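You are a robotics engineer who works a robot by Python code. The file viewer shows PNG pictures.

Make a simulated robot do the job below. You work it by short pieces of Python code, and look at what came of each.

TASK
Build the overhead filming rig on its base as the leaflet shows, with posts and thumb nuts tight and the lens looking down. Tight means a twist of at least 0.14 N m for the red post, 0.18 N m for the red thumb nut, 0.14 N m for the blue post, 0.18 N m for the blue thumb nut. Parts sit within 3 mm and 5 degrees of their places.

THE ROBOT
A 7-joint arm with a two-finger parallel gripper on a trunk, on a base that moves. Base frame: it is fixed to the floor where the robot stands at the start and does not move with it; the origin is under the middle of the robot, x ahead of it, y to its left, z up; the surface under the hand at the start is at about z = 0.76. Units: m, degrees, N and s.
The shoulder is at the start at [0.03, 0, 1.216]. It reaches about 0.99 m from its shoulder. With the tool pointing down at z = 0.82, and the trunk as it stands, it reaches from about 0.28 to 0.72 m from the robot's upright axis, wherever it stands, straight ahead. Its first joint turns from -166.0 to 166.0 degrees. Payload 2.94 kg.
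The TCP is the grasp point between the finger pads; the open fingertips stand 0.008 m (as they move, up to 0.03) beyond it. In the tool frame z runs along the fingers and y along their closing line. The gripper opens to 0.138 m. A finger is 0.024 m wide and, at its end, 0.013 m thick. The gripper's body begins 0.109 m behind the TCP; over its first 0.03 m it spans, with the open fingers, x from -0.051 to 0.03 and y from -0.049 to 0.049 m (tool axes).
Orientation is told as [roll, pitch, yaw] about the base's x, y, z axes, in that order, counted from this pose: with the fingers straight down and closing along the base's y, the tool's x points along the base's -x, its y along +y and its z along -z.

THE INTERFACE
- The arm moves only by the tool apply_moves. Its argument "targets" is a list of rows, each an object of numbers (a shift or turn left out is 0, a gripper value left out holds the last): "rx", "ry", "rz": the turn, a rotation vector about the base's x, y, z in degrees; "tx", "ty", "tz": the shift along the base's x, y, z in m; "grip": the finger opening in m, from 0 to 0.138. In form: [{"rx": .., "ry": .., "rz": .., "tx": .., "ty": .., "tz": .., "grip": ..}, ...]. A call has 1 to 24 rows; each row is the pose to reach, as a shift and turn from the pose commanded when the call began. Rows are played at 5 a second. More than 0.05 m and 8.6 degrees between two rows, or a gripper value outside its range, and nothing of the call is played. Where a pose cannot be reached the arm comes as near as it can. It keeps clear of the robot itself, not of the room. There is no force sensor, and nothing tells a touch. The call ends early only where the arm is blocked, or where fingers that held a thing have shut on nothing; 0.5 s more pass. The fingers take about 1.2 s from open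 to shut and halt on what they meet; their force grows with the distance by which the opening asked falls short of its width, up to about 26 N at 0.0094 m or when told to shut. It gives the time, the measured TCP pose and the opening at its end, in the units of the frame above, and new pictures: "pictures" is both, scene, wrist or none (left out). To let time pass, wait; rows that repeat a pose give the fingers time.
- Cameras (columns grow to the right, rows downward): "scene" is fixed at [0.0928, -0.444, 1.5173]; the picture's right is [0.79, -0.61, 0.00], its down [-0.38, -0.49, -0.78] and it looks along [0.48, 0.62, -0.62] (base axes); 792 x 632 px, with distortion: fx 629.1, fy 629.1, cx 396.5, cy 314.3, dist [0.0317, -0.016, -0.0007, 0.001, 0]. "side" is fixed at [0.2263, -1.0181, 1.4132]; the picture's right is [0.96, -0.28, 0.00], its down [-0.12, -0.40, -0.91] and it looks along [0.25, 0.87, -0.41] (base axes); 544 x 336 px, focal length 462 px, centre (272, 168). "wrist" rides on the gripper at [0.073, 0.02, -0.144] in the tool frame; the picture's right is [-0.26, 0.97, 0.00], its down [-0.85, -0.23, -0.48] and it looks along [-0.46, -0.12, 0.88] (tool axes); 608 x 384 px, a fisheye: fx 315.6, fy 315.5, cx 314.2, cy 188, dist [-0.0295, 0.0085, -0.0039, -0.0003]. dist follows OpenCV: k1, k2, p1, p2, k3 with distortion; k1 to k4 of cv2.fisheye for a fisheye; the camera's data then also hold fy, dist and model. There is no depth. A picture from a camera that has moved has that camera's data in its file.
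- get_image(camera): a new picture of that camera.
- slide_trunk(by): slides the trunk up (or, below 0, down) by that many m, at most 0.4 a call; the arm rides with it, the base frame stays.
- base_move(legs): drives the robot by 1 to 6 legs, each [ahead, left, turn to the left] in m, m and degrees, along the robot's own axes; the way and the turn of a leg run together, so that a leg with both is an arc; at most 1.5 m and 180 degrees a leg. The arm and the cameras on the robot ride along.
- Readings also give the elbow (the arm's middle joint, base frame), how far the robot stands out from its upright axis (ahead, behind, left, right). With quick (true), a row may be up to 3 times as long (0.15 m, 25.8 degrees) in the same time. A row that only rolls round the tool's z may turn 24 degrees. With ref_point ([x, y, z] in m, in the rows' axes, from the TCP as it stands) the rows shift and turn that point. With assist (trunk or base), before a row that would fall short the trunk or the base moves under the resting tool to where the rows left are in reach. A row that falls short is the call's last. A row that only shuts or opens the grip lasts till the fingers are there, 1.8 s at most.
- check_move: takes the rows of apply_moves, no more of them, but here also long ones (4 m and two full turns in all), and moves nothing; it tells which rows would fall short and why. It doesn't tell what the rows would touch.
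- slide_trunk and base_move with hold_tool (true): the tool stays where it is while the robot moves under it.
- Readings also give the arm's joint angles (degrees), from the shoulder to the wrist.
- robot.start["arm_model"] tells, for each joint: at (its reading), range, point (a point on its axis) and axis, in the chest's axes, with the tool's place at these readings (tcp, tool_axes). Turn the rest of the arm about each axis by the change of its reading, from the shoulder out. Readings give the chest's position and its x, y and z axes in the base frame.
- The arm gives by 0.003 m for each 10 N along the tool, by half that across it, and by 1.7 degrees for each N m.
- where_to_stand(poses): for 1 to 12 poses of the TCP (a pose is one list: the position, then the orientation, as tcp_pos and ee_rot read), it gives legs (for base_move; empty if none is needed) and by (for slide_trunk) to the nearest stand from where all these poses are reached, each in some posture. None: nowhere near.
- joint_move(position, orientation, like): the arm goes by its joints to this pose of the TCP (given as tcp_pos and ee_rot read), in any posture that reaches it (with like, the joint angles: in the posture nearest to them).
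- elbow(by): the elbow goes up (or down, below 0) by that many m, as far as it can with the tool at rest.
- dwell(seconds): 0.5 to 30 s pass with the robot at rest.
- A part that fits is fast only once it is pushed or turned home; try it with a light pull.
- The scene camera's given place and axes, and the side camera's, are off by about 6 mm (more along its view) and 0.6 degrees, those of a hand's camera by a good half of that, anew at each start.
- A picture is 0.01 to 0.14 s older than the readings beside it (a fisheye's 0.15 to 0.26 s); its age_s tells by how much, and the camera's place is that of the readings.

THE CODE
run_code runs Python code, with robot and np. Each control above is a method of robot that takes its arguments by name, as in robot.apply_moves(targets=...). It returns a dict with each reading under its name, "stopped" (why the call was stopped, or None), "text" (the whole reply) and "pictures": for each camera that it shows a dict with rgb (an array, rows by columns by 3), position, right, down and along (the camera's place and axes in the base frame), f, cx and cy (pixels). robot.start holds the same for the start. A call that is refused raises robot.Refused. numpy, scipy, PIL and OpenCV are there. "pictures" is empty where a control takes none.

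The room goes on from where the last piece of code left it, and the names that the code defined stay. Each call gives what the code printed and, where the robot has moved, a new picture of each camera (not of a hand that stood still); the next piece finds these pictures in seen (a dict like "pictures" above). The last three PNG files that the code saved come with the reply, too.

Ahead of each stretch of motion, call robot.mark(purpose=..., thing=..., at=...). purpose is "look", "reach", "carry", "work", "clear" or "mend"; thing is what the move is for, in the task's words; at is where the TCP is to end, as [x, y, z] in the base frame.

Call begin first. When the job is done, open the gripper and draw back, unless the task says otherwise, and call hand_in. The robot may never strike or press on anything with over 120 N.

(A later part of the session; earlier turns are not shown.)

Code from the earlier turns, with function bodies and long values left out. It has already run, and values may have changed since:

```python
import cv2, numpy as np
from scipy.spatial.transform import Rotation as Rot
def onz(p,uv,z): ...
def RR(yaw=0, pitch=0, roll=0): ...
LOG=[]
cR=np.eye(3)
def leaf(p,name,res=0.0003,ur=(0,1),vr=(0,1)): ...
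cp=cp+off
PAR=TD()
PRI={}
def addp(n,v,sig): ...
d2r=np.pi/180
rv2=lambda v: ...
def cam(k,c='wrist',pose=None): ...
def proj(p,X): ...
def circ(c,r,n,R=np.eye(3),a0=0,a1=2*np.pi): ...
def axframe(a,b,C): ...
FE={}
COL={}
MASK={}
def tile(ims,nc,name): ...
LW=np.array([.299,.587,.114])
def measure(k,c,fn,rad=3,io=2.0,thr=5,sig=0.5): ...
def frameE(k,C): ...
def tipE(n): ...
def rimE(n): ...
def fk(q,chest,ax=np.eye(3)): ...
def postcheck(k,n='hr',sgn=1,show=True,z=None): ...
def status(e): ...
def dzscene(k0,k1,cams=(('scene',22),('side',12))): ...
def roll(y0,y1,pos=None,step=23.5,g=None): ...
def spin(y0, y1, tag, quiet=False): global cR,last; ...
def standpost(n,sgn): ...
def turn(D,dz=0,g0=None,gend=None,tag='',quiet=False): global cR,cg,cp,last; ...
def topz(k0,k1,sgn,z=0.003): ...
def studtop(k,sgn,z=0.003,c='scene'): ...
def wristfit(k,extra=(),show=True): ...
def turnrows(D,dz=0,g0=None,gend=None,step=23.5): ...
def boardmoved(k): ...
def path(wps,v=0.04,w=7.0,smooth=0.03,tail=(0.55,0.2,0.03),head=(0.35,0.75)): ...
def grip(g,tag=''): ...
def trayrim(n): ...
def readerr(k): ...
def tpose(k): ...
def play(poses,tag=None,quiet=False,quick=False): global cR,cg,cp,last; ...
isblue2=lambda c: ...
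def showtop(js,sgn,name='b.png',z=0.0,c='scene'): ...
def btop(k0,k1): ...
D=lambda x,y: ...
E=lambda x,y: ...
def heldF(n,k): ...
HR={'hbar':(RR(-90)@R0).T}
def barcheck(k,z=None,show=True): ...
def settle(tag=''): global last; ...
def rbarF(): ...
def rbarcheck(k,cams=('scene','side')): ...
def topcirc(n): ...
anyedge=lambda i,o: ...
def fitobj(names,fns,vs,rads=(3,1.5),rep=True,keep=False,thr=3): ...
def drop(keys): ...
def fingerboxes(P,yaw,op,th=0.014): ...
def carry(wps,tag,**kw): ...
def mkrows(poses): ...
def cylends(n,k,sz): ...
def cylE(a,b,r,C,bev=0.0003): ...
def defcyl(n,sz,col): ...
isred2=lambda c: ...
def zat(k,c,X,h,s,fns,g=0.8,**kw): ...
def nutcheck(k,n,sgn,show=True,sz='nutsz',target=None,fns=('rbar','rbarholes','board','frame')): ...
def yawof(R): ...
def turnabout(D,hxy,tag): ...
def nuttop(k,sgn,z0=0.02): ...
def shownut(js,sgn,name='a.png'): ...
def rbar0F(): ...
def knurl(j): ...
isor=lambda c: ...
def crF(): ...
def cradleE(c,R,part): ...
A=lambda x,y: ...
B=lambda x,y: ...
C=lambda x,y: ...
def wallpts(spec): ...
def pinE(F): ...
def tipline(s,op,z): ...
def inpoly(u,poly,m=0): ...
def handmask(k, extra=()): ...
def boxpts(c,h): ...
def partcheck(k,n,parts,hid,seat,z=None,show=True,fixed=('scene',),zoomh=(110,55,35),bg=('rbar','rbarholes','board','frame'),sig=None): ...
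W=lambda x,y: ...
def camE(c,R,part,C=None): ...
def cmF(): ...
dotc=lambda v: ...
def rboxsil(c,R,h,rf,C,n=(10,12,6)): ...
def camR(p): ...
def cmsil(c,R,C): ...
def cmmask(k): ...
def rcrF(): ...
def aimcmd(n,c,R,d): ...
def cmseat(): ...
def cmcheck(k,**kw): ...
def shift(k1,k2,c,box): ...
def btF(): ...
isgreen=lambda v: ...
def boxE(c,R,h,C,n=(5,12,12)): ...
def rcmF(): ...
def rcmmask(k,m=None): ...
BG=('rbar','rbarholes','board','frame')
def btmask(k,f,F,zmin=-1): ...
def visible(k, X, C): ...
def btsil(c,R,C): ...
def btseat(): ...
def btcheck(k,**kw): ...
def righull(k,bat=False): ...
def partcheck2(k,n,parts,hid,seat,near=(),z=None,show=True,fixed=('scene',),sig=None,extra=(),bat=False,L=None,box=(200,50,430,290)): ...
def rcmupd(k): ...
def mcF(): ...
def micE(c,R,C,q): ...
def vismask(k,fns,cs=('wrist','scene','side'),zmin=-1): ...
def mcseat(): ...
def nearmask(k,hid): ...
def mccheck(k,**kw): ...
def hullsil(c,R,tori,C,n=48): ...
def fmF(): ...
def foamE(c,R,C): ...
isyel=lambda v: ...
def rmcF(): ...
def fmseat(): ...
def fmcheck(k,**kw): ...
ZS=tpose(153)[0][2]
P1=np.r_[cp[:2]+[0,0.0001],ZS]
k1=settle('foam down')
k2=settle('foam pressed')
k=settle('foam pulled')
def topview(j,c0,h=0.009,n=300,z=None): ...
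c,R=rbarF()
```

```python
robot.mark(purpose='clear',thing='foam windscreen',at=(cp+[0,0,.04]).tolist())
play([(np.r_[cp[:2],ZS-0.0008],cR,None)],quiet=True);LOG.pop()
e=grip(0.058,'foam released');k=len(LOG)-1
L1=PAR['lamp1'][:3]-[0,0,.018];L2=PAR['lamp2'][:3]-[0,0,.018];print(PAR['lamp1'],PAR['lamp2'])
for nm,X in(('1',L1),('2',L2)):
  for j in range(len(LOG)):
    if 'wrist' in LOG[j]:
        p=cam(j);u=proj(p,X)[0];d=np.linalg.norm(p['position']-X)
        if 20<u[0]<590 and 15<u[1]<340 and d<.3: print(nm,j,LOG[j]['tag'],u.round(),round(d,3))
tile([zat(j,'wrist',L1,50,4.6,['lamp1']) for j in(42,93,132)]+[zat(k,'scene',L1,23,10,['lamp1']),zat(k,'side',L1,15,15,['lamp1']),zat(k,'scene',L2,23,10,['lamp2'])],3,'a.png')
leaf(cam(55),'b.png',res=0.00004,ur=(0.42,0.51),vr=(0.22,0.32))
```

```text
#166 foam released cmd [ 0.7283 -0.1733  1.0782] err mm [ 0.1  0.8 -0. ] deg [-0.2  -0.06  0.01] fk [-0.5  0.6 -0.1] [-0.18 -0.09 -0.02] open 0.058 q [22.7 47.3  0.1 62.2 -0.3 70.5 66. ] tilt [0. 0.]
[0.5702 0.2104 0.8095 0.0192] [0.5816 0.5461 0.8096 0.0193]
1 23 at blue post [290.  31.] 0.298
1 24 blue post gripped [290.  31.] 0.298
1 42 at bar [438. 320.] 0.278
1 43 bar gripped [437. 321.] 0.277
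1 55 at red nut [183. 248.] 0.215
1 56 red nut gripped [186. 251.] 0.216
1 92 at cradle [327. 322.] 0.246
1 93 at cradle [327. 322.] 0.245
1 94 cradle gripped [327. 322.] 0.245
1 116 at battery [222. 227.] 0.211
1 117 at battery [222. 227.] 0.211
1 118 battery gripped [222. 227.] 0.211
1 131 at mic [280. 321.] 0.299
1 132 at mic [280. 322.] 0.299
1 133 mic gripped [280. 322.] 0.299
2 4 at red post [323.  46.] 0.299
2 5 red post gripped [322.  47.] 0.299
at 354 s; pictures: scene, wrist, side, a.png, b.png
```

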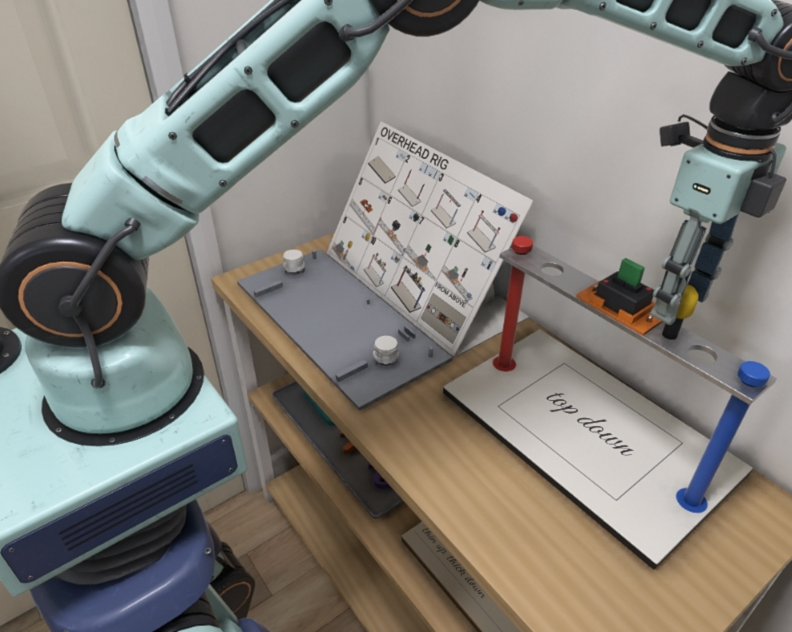

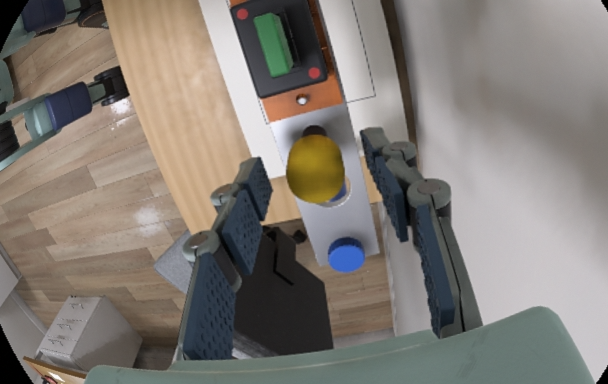

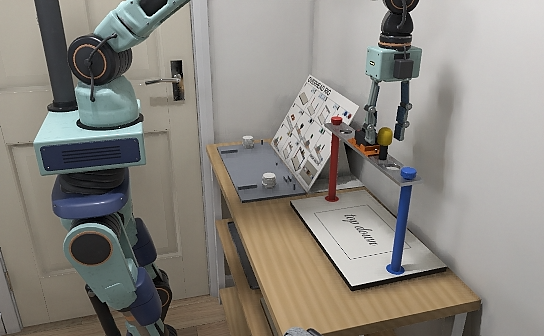

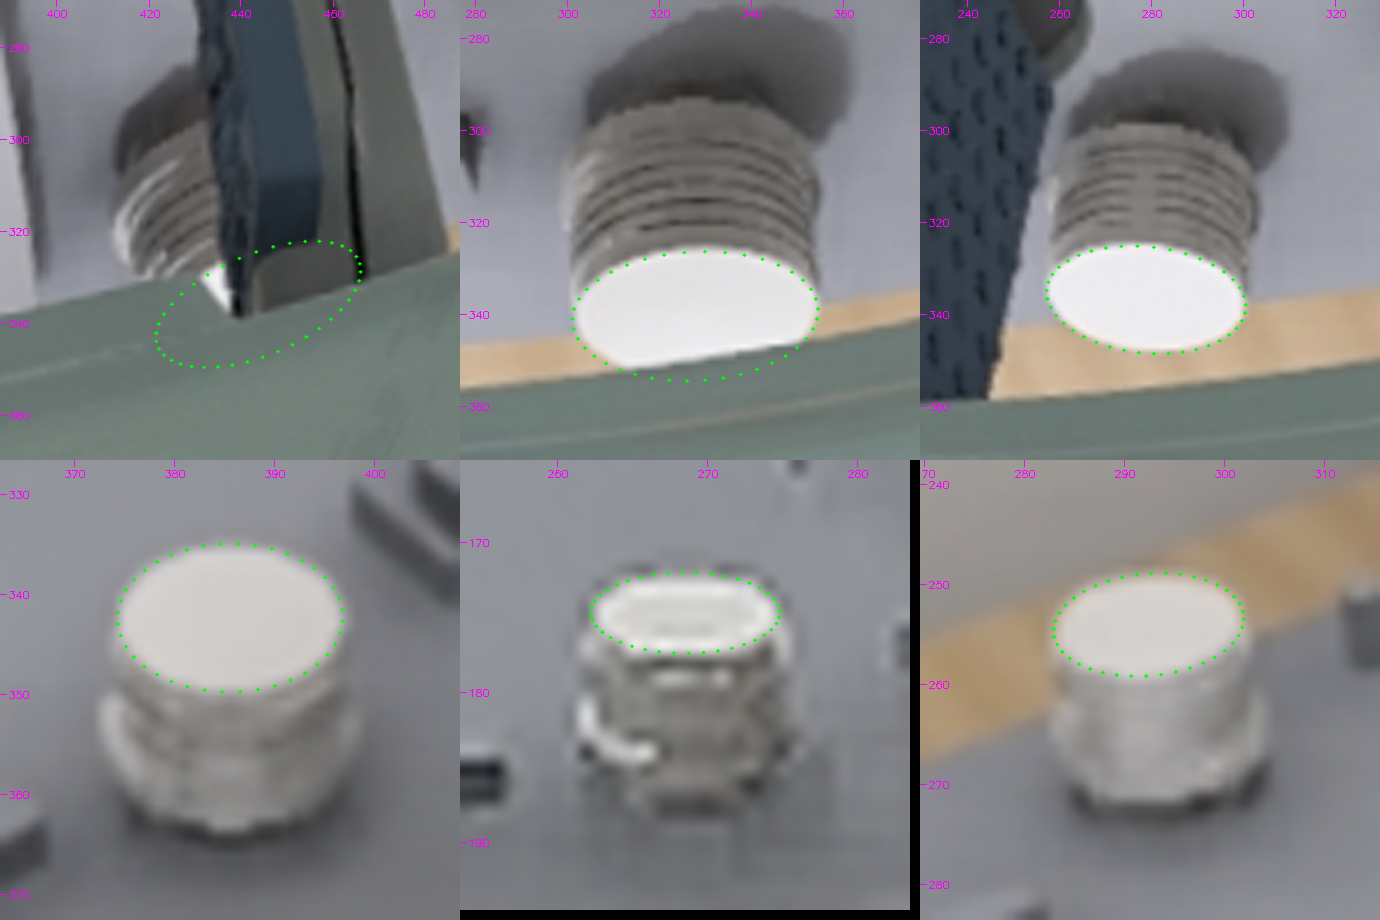

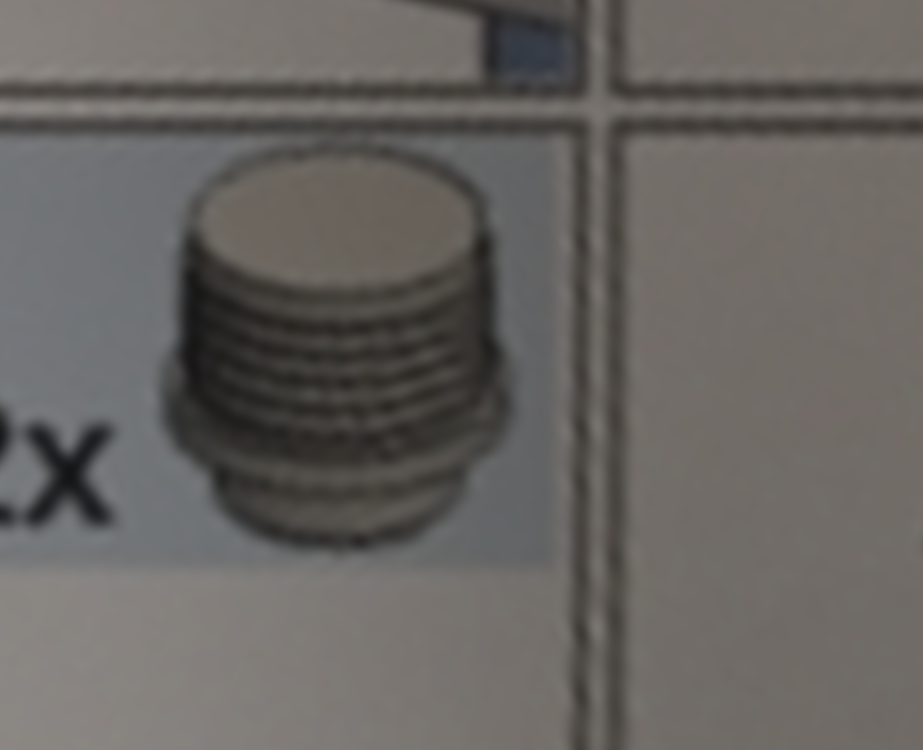

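```python
k=166
addp('rfm',[-.0004,-.0007,-.0223,0,0,0],[.002,.002,.002,.02,.02,1e-5]);FM0=fmseat()
def rfmF(): h=PAR['rfm'];return FM0[0]+h[:3],FM0[1]@rv2(h[3:])
FE['rfm']=lambda k,C:foamE(*rfmF(),C);COL['rfm']=COL['fm']
def fmhull(k):
    P,Rt=tpose(k);C=cam(k)['position'];return [(foamE(*rfmF(),C)[0]-P)@Rt,(np.array(boxpts(rmcF()[0]-[0,0,.029],[.009,.009,.029]))-P)@Rt]
hid=fmhull(k);nearmask(k,hid);m=handmask(k,hid+righull(k,True));addp('d166',readerr(k),[.0007]*3+[.15*d2r]*3)
for f in BG: MASK[(k,'wrist',f)]=m
drop(fitobj(['rfm','d166'],BG+('rcmD','rcmR','rcrP','rfm'),[(k,'wrist')],rads=(3,2,1.2)))
for j in(93,117,132): vismask(j,['lamp1'],cs=('wrist',))
drop(fitobj(['lamp1'],['lamp1'],[(93,'wrist'),(117,'wrist'),(132,'wrist'),(166,'scene'),(166,'side')],rads=(2,1.2)))
G=np.r_[PAR['lamp1'][:2],0.8195];Rg=RR(-88.4)
robot.mark(purpose='reach',thing='lamp',at=G.tolist())
wps=[(cp+[0,0,0.05],cR,None,0.028),([0.655,-0.11,1.13],Rg),([0.59,0.05,1.06],Rg),(G+[0,0,0.085],Rg),(G+[0,0,0.04],Rg,None,0.03),(G,Rg,None,0.018)]
ps=path(wps,v=0.045,smooth=0.022);print(len(ps));print(np.array([p[0] for p in ps]).round(3)[:9])
```

```text
rfm [  0.02  -0.65 -21.35  10.68   0.57  -0.  ] +- [ 0.2   0.5   0.56 13.16  7.59  0.01]
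d166 [-0.32  0.59 -1.1  -3.35 -0.96 -0.86] +- [0.06 0.07 0.18 0.82 0.38 0.66]
166wr rbar n41 0.23; 166wr rbarholes n14 0.56; 166wr board n47 0.08; 166wr frame n19 0.09; 166wr rcmD n26 0.21; 166wr rcmR n26 0.20; 166wr rcrP n21 0.24; 166wr rfm n52 0.16
lamp1 [570.27 210.59 808.84  19.06] +- [0.1  0.13 0.1  0.09]
93wr lamp1 n15 0.17; 117wr lamp1 n12 0.17; 132wr lamp1 n25 0.10; 166sc lamp1 n40 0.08; 166si lamp1 n40 0.15
20
[[ 0.728 -0.173  1.088]
 [ 0.728 -0.173  1.108]
 [ 0.715 -0.162  1.126]
 [ 0.684 -0.135  1.129]
 [ 0.655 -0.103  1.125]
 [ 0.637 -0.066  1.111]
 [ 0.622 -0.028  1.094]
 [ 0.606  0.011  1.077]
 [ 0.593  0.048  1.058]]
at 354 s; pictures: none, as the robot has not moved
```

```python
play(ps,'at lamp 1');k=settle('at lamp 1')
addp('lpsz',[.0191,.0228,.028],[.0003,.0008,.001])
def lampE(c,R,C,q):
    r,rf,hf=PAR['lpsz'];z=R[:,2];F,d=axframe(c-z*hf,c,C)
    if q=='T': return circ(c,r,40,F)
    if q=='F': return circ(c-z*hf,rf,20,F,-1.3,1.3)
for n in('lamp1','lamp2'):
    for q in 'TF': FE[n+q]=(lambda n,q:lambda k,C:lampE(PAR[n][:3],np.eye(3),C,q))(n,q)
    COL[n+'T']=lambda i,o:(i@LW>o@LW+8);COL[n+'F']=lambda i,o:np.abs(i@LW-o@LW)>8
vismask(k,['lamp1T','lamp1F']);addp('lamp1',PAR['lamp1'].copy(),[.0003,.0003,.0003,1e-5])
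keys=fitobj(['d%d'%k,'lamp1'],['lamp1T'],[(k,'wrist')],rads=(3,2,1.2))
P,Rt=tpose(k);print('in tool',Rt.T@(PAR['lamp1'][:3]-P)*1e3)
tile([zat(k,'wrist',L1,75,5,['lamp1T','lamp1F']),zat(k,'scene',L1,35,10,['lamp1T','lamp1F'])],2,'a.png');drop(keys)
tile([zat(k,'scene',rfmF()[0]-[0,0,.03],45,8,['rfm','rmcS']),zat(k,'side',rfmF()[0]-[0,0,.03],28,13,['rfm','rmcS'])],2,'b.png')
```

```text
#167 at lamp 1 cmd [0.5703 0.2106 0.8195] err mm [-0.3 -0.1 -0.8] deg [-0.2   0.09 -0.2 ] fk [-1.2  0.9 -0.5] [-0.14  0.15 -0.11] open 0.058 q [-16.7  51.5   2.2 110.2  -5.7  18.6 112. ] tilt [0.0001 0.    ]
#168 at lamp 1 cmd [0.5703 0.2106 0.8195] err mm [-0.5 -0.2 -0.5] deg [-0.2   0.09 -0.2 ] fk [-1.5  0.8  0.1] [-0.15  0.15 -0.21] open 0.058 q [-16.7  51.4   2.2 110.3  -5.7  18.6 112.1] tilt [0. 0.]
d168 [-0.56  0.36 -0.02 -3.09  2.19 -3.59] +- [0.26 0.29 0.34 1.56 1.56 1.57]
lamp1 [570.24 210.54 808.81  19.06] +- [0.26 0.26 0.27 0.01]
168wr lamp1T n38 0.15
in tool [-0.3929  0.5384 10.6743]
at 359 s; pictures: scene, wrist, side, a.png, b.png
```

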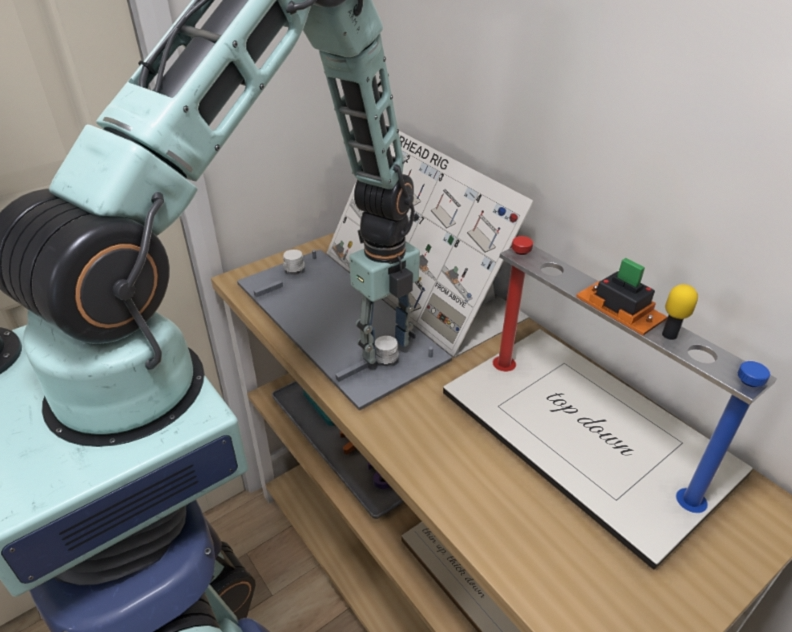

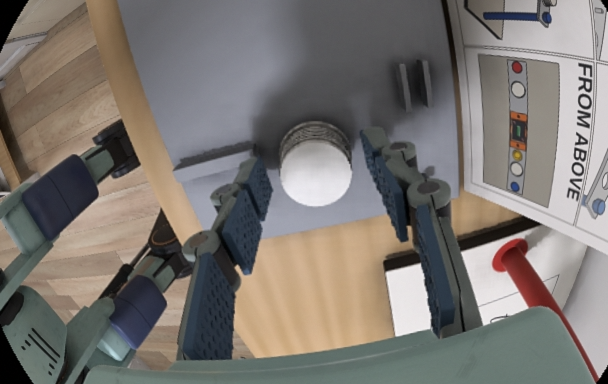

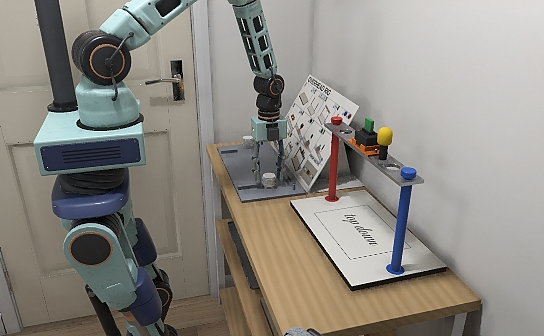

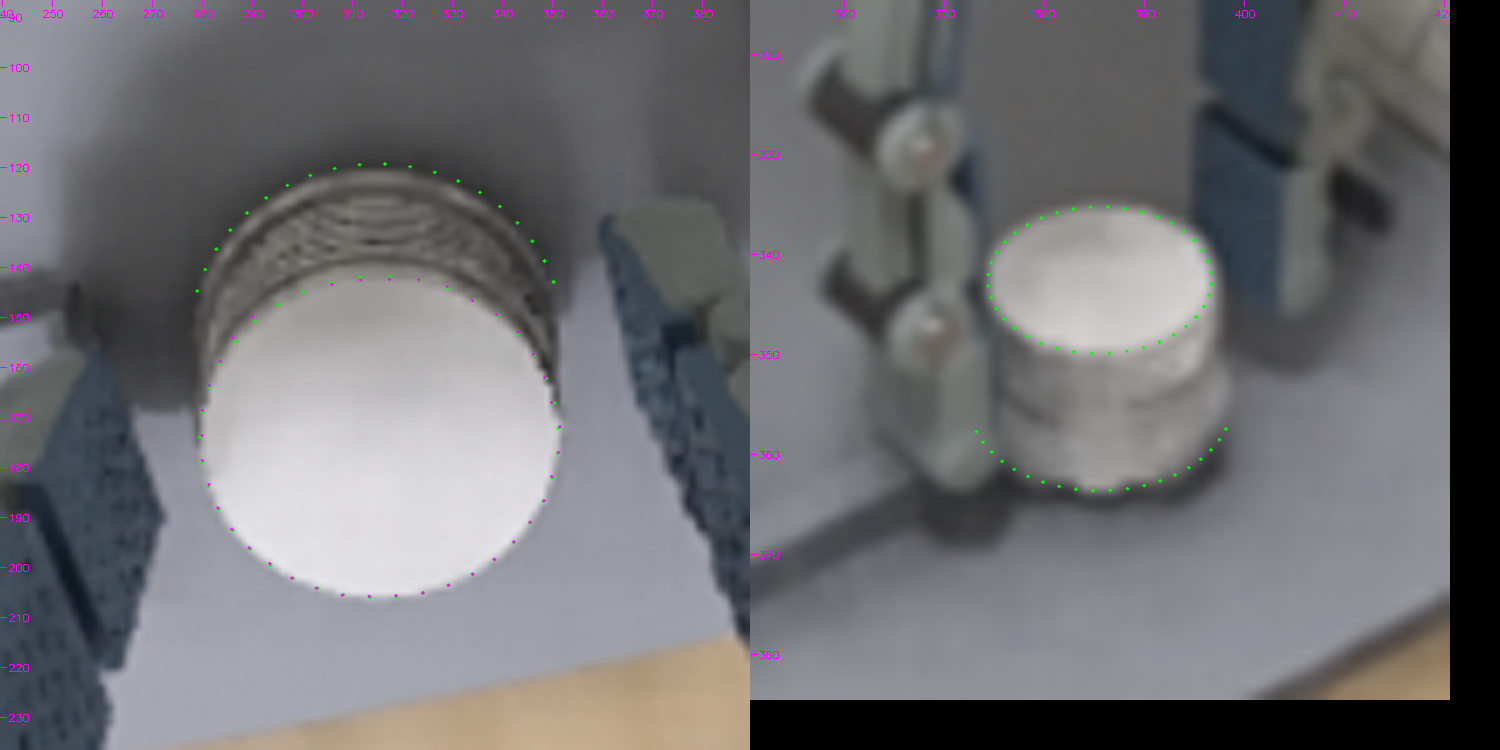

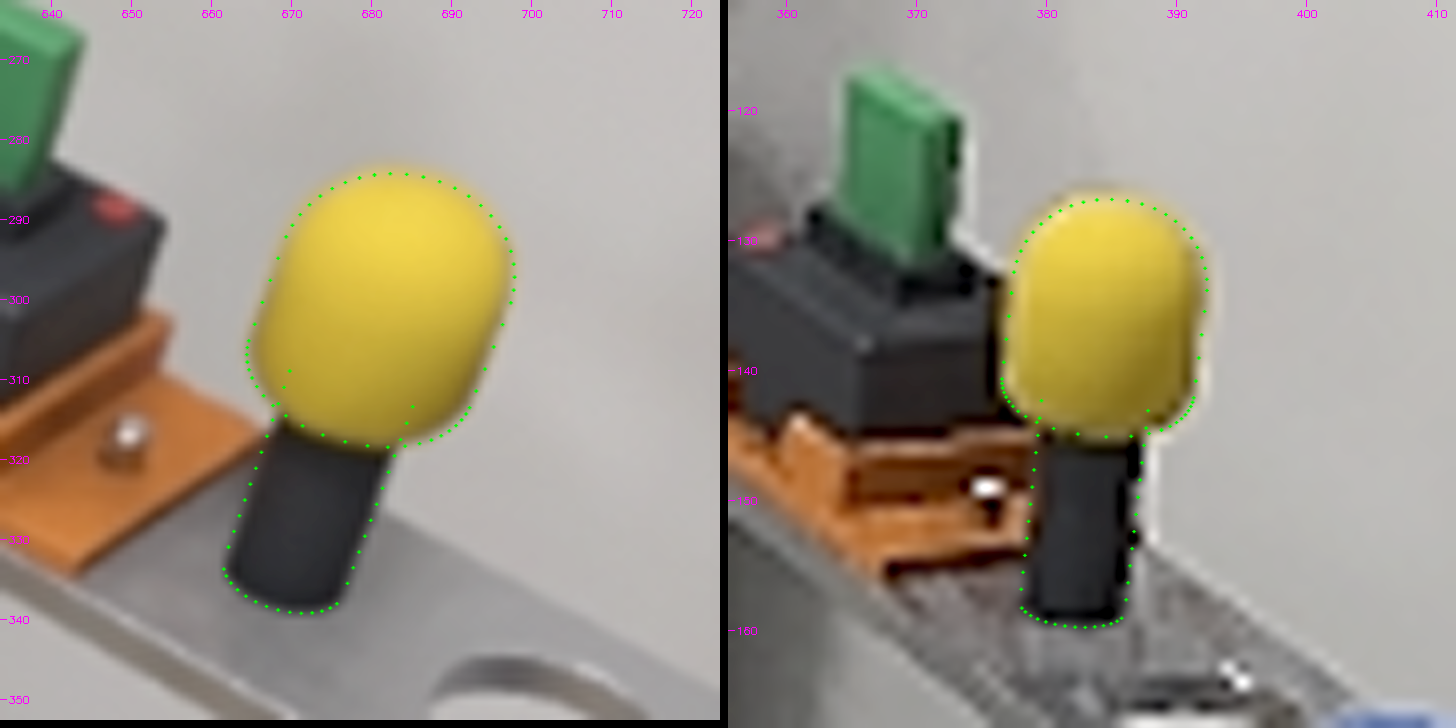

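```python
drop(fitobj(['lpsz'],['lamp1F','lamp1T'],[(168,'wrist'),(93,'wrist'),(132,'wrist'),(166,'scene')],rads=(2,1.5,1.2)))
e=grip(0.0,'lamp 1 gripped');k=len(LOG)-1
HR['hlp']=HR['hbar']
for q in 'TF': FE['hlp'+q]=(lambda q:lambda k,C:lampE(*heldF('hlp',k),C,q))(q);COL['hlp'+q]=COL['lamp1'+q]
def lampheld(k,n):
    P,Rt=tpose(k-1);addp('hlp',np.r_[Rt.T@(PAR[n][:3]-P),0,0,0],[.001,.001,.0004,.015,.015,1e-5])
    PAR['d%d'%k]=PAR['d%d'%(k-1)].copy();PRI['d%d'%k]=PRI['d%d'%(k-1)];vismask(k,['hlpT','hlpF'])
    keys=fitobj(['hlp'],['hlpT','hlpF'],[(k,'wrist')],rads=(2.5,1.5,1.2));X=PAR[n][:3]-[0,0,.018]
    tile([zat(k,'wrist',X,75,5,['hlpT','hlpF']),zat(k,'scene',X,35,10,['hlpT','hlpF'])],2,'a.png');drop(keys)
lampheld(k,'lamp1')
leaf(cam(146),'b.png',res=0.00004,ur=(0.17,0.27),vr=(0.22,0.32))
leaf(cam(132),'c.png',res=0.00005,ur=(0.30,0.48),vr=(0.12,0.27))
```

```text
lpsz [19.07 22.08 27.95] +- [0.04 0.09 0.17]
168wr lamp1F n19 0.18; 168wr lamp1T n37 0.15; 93wr lamp1F n17 0.24; 93wr lamp1T n15 0.12; 132wr lamp1F n16 0.19; 132wr lamp1T n26 0.11; 166sc lamp1F n20 0.20; 166sc lamp1T n40 0.08
#169 lamp 1 gripped cmd [0.5703 0.2106 0.8195] err mm [-0.5 -0.2 -0.4] deg [-0.2   0.09 -0.2 ] fk [-0.5  1.1  0.4] [-0.11  0.05 -0.11] open 0.0399 q [-16.7  51.4   2.2 110.2  -5.7  18.6 112. ] tilt [0. 0.]
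hlp [  0.24   0.12  10.47  -0.62 -24.14  -0.  ] +- [0.14 0.08 0.25 5.78 5.1  0.01]
169wr hlpT n39 0.35; 169wr hlpF n17 0.08
at 360 s; pictures: scene, wrist, side, a.png, b.png, c.png
```

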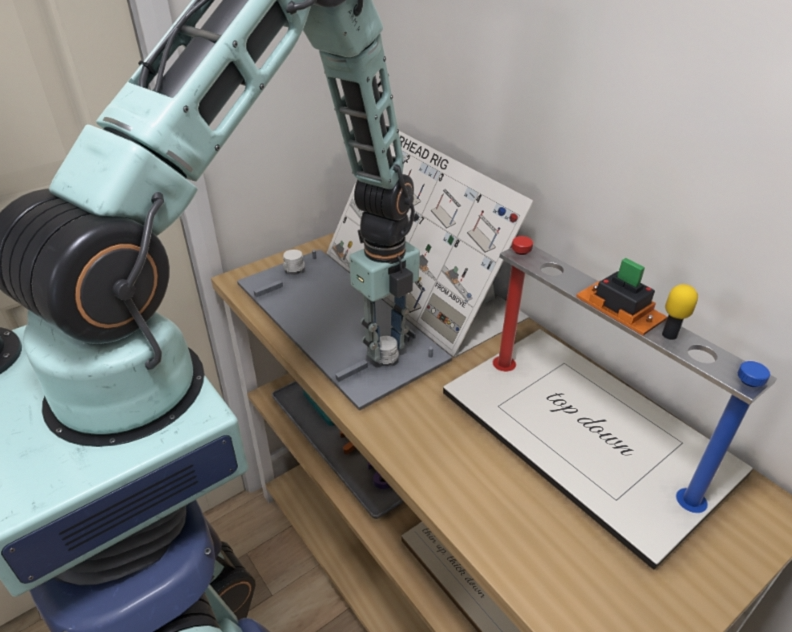

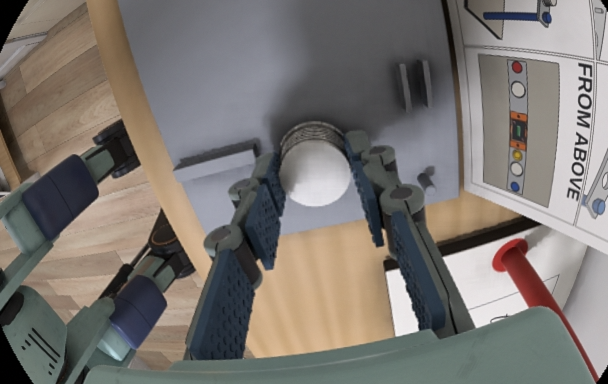

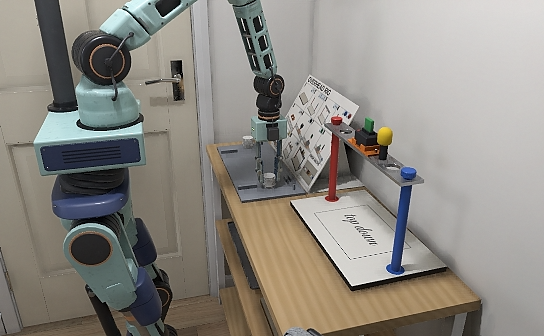

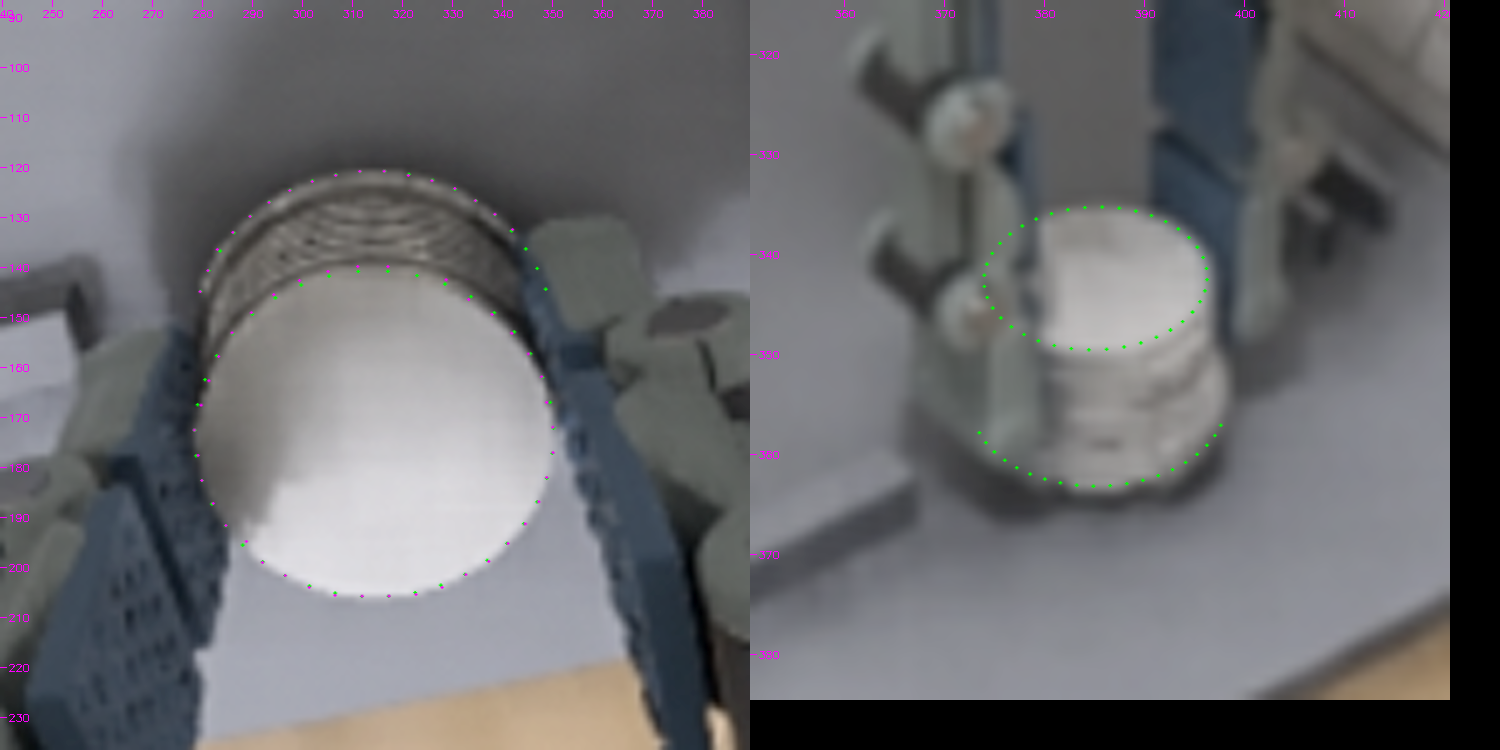

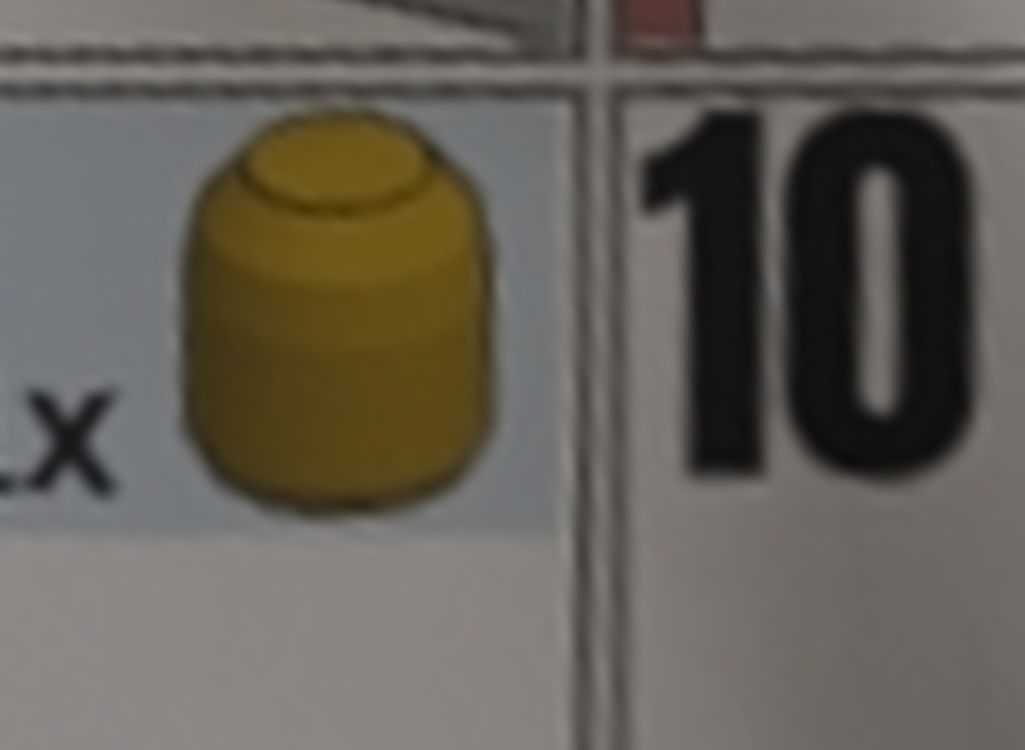

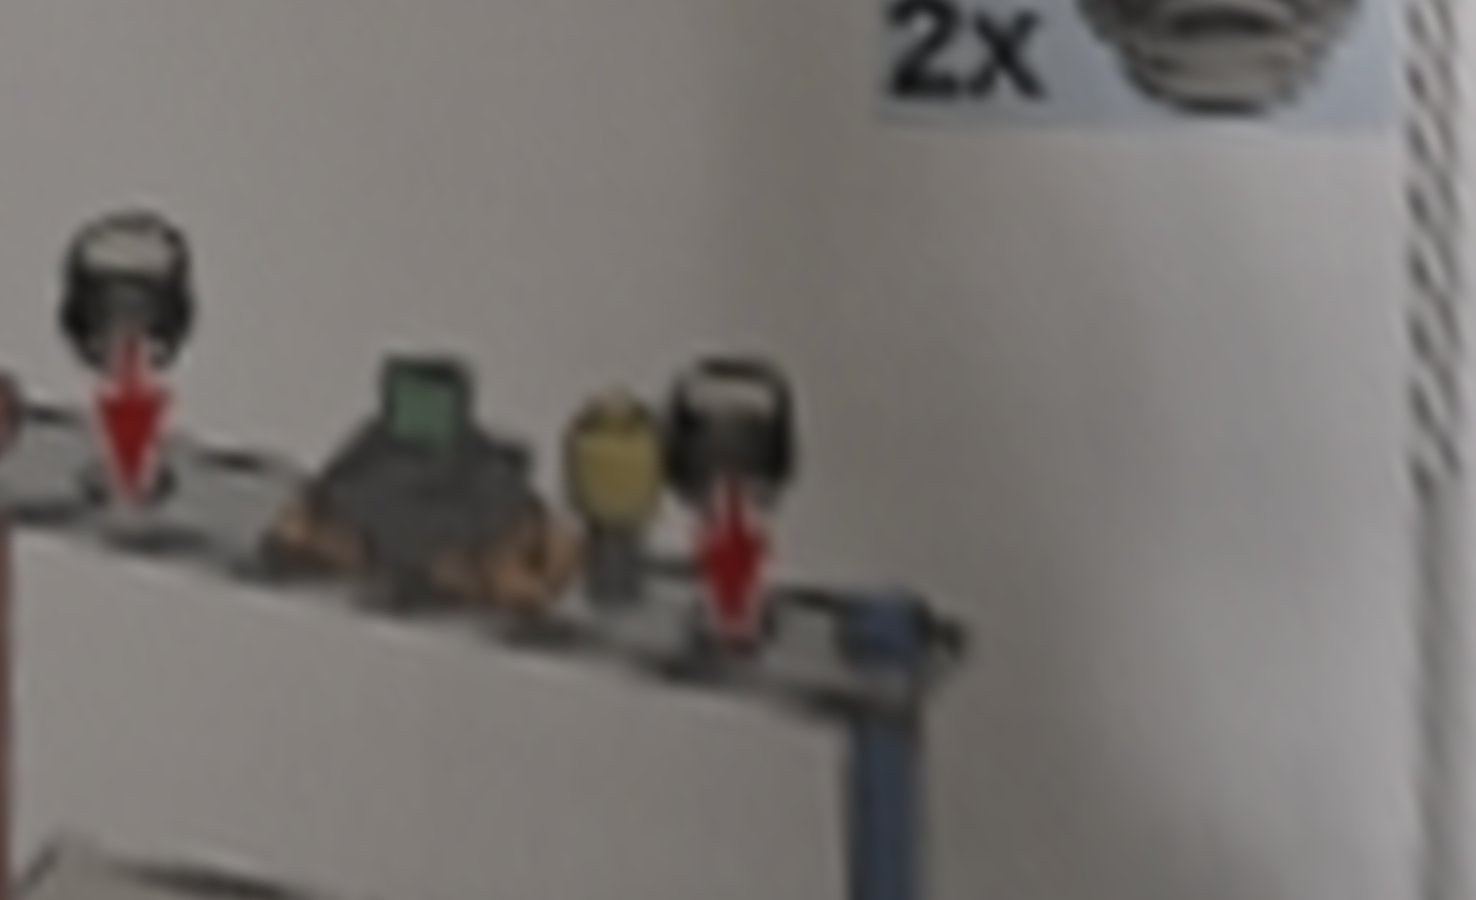

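```python
def lpmask(k):
    vismask(k,['hlpT','hlpF']);ok=MASK[(k,'wrist','hlpT')](None,None)&(np.cos(2*np.pi*(np.arange(40)+.5)/40)<-0.1);MASK[(k,'wrist','hlpT')]=lambda u,i:ok
def lampheld(k,n):
    P,Rt=tpose(k-1);addp('hlp',np.r_[Rt.T@(PAR[n][:3]-P),0,0,0],[.0004,.001,.0003,.006,.006,1e-5])
    PAR['d%d'%k]=PAR['d%d'%(k-1)].copy();PRI['d%d'%k]=PRI['d%d'%(k-1)];lpmask(k)
    keys=fitobj(['hlp'],['hlpT','hlpF'],[(k,'wrist')],rads=(2.5,1.5,1.2));drop(keys)
lampheld(169,'lamp1');print(PAR['barsz'])
def lpseat(s):
    c,R=rbarF();return c+R@[0,s*.1161,0]+[0,0,.028],RR(yawof(R))
d0=np.array([.0005,.0002,-.0007,0,-.0025,.002])
cs,Rs=lpseat(-1);T,RT=aimcmd('hlp',cs+[0,0,.0165],Rs,d0);print(T,Rot.from_matrix(RT).as_euler('xyz',degrees=True))
wps=[(cp+[0,0,0.045],cR,None,0.025),([0.575,0.10,0.985],cR),([0.61,-0.09,1.09],RT),([0.665,-0.222,1.11],RT),(T+[0,-0.006,0.04],RT),(T,RT,None,0.018)]
ps=path(wps,v=0.045,smooth=.022);print(len(ps));print(np.array([p[0] for p in ps]).round(3)[6:])
```

```text
hlp [-0.33  0.1  10.75  0.12 -0.48 -0.  ] +- [0.16 0.11 0.23 5.2  5.27 0.01]
169wr hlpT n18 0.12; 169wr hlpF n16 0.10
[0.0278 0.1919 0.1161 0.0167 0.0202 0.0045]
[ 0.7289 -0.2168  1.0604] [ -0.136    0.0316 -88.5105]
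21
[[ 0.578  0.083  0.994]
 [ 0.585  0.046  1.015]
 [ 0.592  0.008  1.036]
 [ 0.599 -0.029  1.056]
 [ 0.606 -0.067  1.077]
 [ 0.617 -0.105  1.091]
 [ 0.633 -0.145  1.098]
 [ 0.649 -0.184  1.104]
 [ 0.672 -0.215  1.107]
 [ 0.708 -0.222  1.103]
 [ 0.727 -0.221  1.091]
 [ 0.729 -0.219  1.074]
 [ 0.729 -0.217  1.064]
 [ 0.729 -0.217  1.061]
 [ 0.729 -0.217  1.06 ]]
at 360 s; pictures: none, as the robot has not moved
```

```python
robot.mark(purpose='carry',thing='lamp',at=(T-[0,0,.0165]).tolist())
play(ps,'lamp 1 over hole');k=settle('lamp 1 hover')
def lpcheck(k,s,**kw):
    lpmask(k);h=PAR['hlp'];P,Rt=tpose(k);fh=fmhull(k)
    hid=[np.vstack([circ(h[:3],.02,24)[0],circ(h[:3]+[0,0,.028],.0225,24)[0],circ(h[:3]+[0,0,.04],.016,24)[0]])]+fh;nearmask(k,hid)
    if s<0:
        poly=cv2.convexHull(proj(cam(k),foamE(*rfmF(),cam(k)['position'])[0]).astype(np.float32))[:,0]
        for f in('hlpT','hlpF'): MASK[(k,'wrist',f)]=(lambda m:lambda u,i:m(u,i)&~inpoly(u,poly,3))(MASK[(k,'wrist',f)])
    return partcheck2(k,'hlp',['hlpT','hlpF'],hid,lpseat(s),near=('rcmD','rcmR','rcrP'),bat=True,L=.04,**kw)
o,rv=lpcheck(k,-1,z=.0007,sig=[.0002,.0002,.0003,.005,.005,1e-5],box=(190,0,430,290))
```

```text
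#170 lamp 1 over hole cmd [ 0.7289 -0.2168  1.0604] err mm [0.4 0.4 0.3] deg [ 0.07 -0.03  0.01] fk [-0.3 -0.1 -0.2] [ 0.04  0.03 -0.03] open 0.0399 q [27.2 52.3  1.9 55.8 -1.6 72.1 63. ] tilt [0.0001 0.    ]
#171 lamp 1 hover cmd [ 0.7289 -0.2168  1.0604] err mm [0.4 0.4 0.1] deg [ 0.07 -0.03  0.01] fk [ 0.1 -0.3 -0.2] [-0.   -0.06 -0.03] open 0.0399 q [27.2 52.3  1.9 55.8 -1.6 72.  63. ] tilt [0.0001 0.    ]
hlp [-0.51  0.14 10.83 -2.19 -0.01 -0.  ] +- [0.11 0.11 0.18 4.51 4.53 0.01]
d171 [ 0.32  0.09 -0.07 -0.54 -1.59 -0.11] +- [0.09 0.1  0.19 1.02 0.44 1.08]
171wr hlpT n11 0.19; 171wr hlpF n5 0.19; 171sc hlpT n13 0.20; 171sc hlpF n7 0.20; 171wr rbar n23 0.18; 171wr board n44 0.08; 171wr frame n19 0.11; 171wr rcmR n6 0.07; 171wr rcrP n19 0.27
part - seat mm [-0.15 -0.3  17.05] deg [-0.   -0.08 -0.12]
  lower end - seat mm [-0.09 -0.3  17.05]
at 365 s; pictures: scene, wrist, side, b.png, a.png
```

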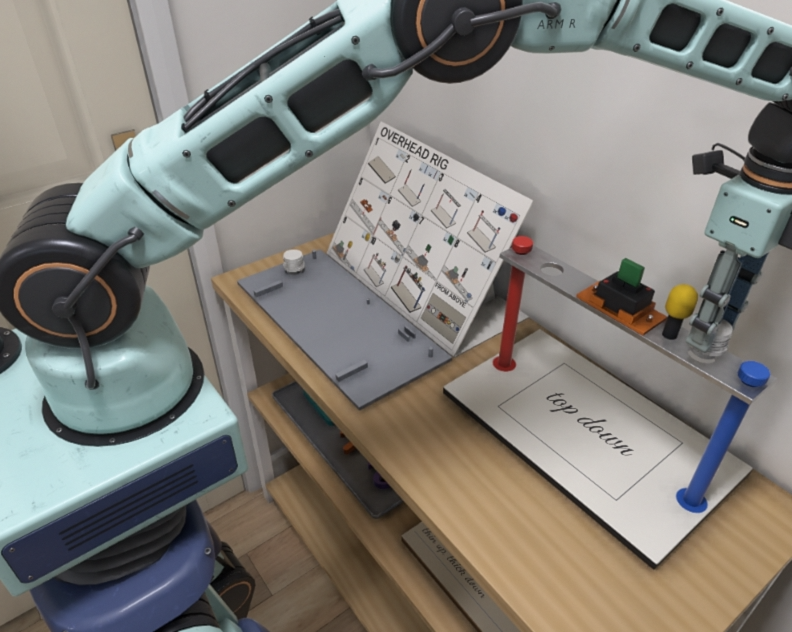

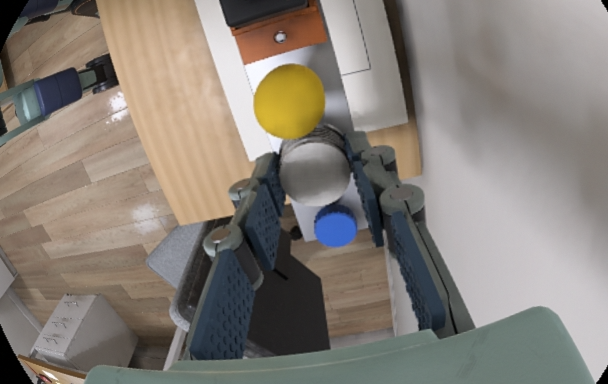

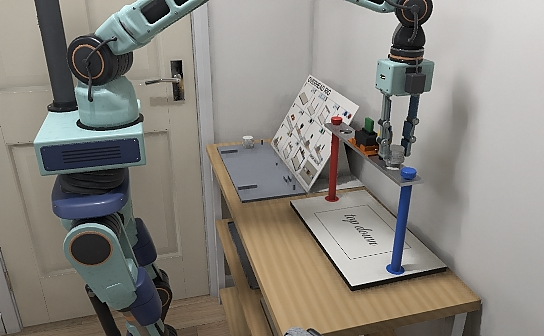

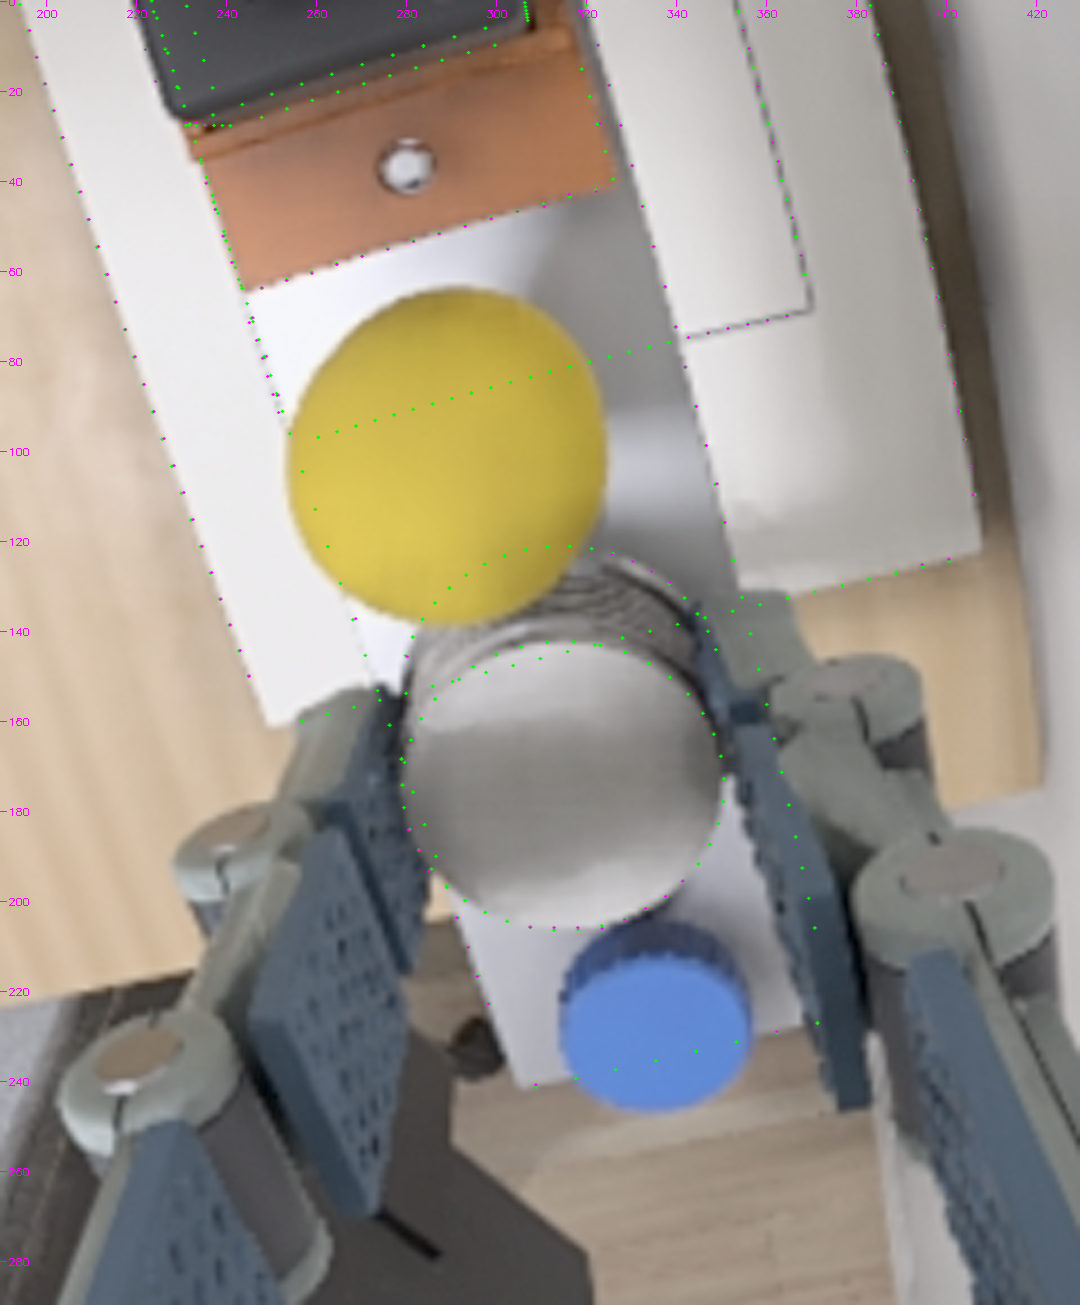

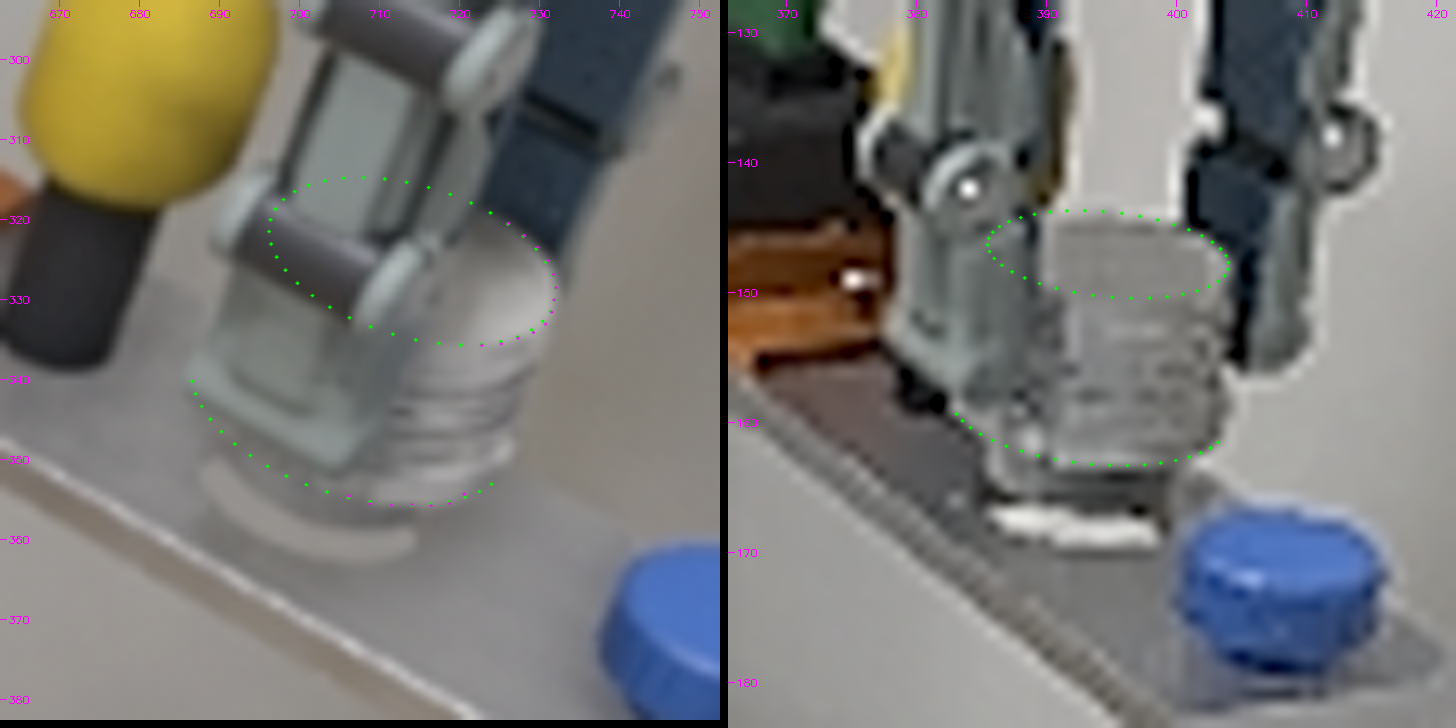

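```python
P1=cp+[0.0001,0.0003,0];ZS=cp[2]-o[2]
e=play(path([(P1+[0,0,-0.003],cR),(np.r_[P1[:2],ZS+0.003],cR)],v=0.0045,smooth=0),'lamp 1 entering');k=settle('lamp 1 entering')
o,rv=lpcheck(k,-1,z=.004,sig=[.0002,.0002,.001,.01,.01,1e-5],box=(190,0,430,290))
```

```text
#172 lamp 1 entering cmd [ 0.729  -0.2165  1.0463] err mm [-0.1 -0.7  0.2] deg [ 0.07 -0.03  0.01] fk [-0.3  0.1 -0.1] [-0.05 -0.04  0.04] open 0.0399 q [27.1 52.9  1.8 57.  -1.6 70.2 63. ] tilt [0.0001 0.    ]
#173 lamp 1 entering cmd [ 0.729  -0.2165  1.0463] err mm [-0.2 -0.7  0.2] deg [ 0.07 -0.03  0.01] fk [-1.3 -0.6 -0.7] [-0.01  0.05 -0.05] open 0.0399 q [27.2 52.9  1.8 57.1 -1.6 70.2 63. ] tilt [0.0001 0.    ]
hlp [-0.59  0.11 11.   -3.96  0.75 -0.  ] +- [0.12 0.13 0.22 8.76 8.48 0.01]
d173 [-0.34  0.25 -0.04 -0.34 -1.12  0.78] +- [0.09 0.09 0.2  1.   0.43 1.07]
173wr hlpT n10 0.21; 173sc hlpT n15 0.10; 173sc hlpF n8 0.26; 173wr rbar n21 0.16; 173wr board n43 0.08; 173wr frame n14 0.05; 173wr rcmR n5 0.27; 173wr rcrP n20 0.18
part - seat mm [-0.74  0.09  2.86] deg [ 0.06 -0.15 -0.07]
  lower end - seat mm [-0.64  0.13  2.86]
at 367 s; pictures: scene, wrist, side, b.png, a.png
```

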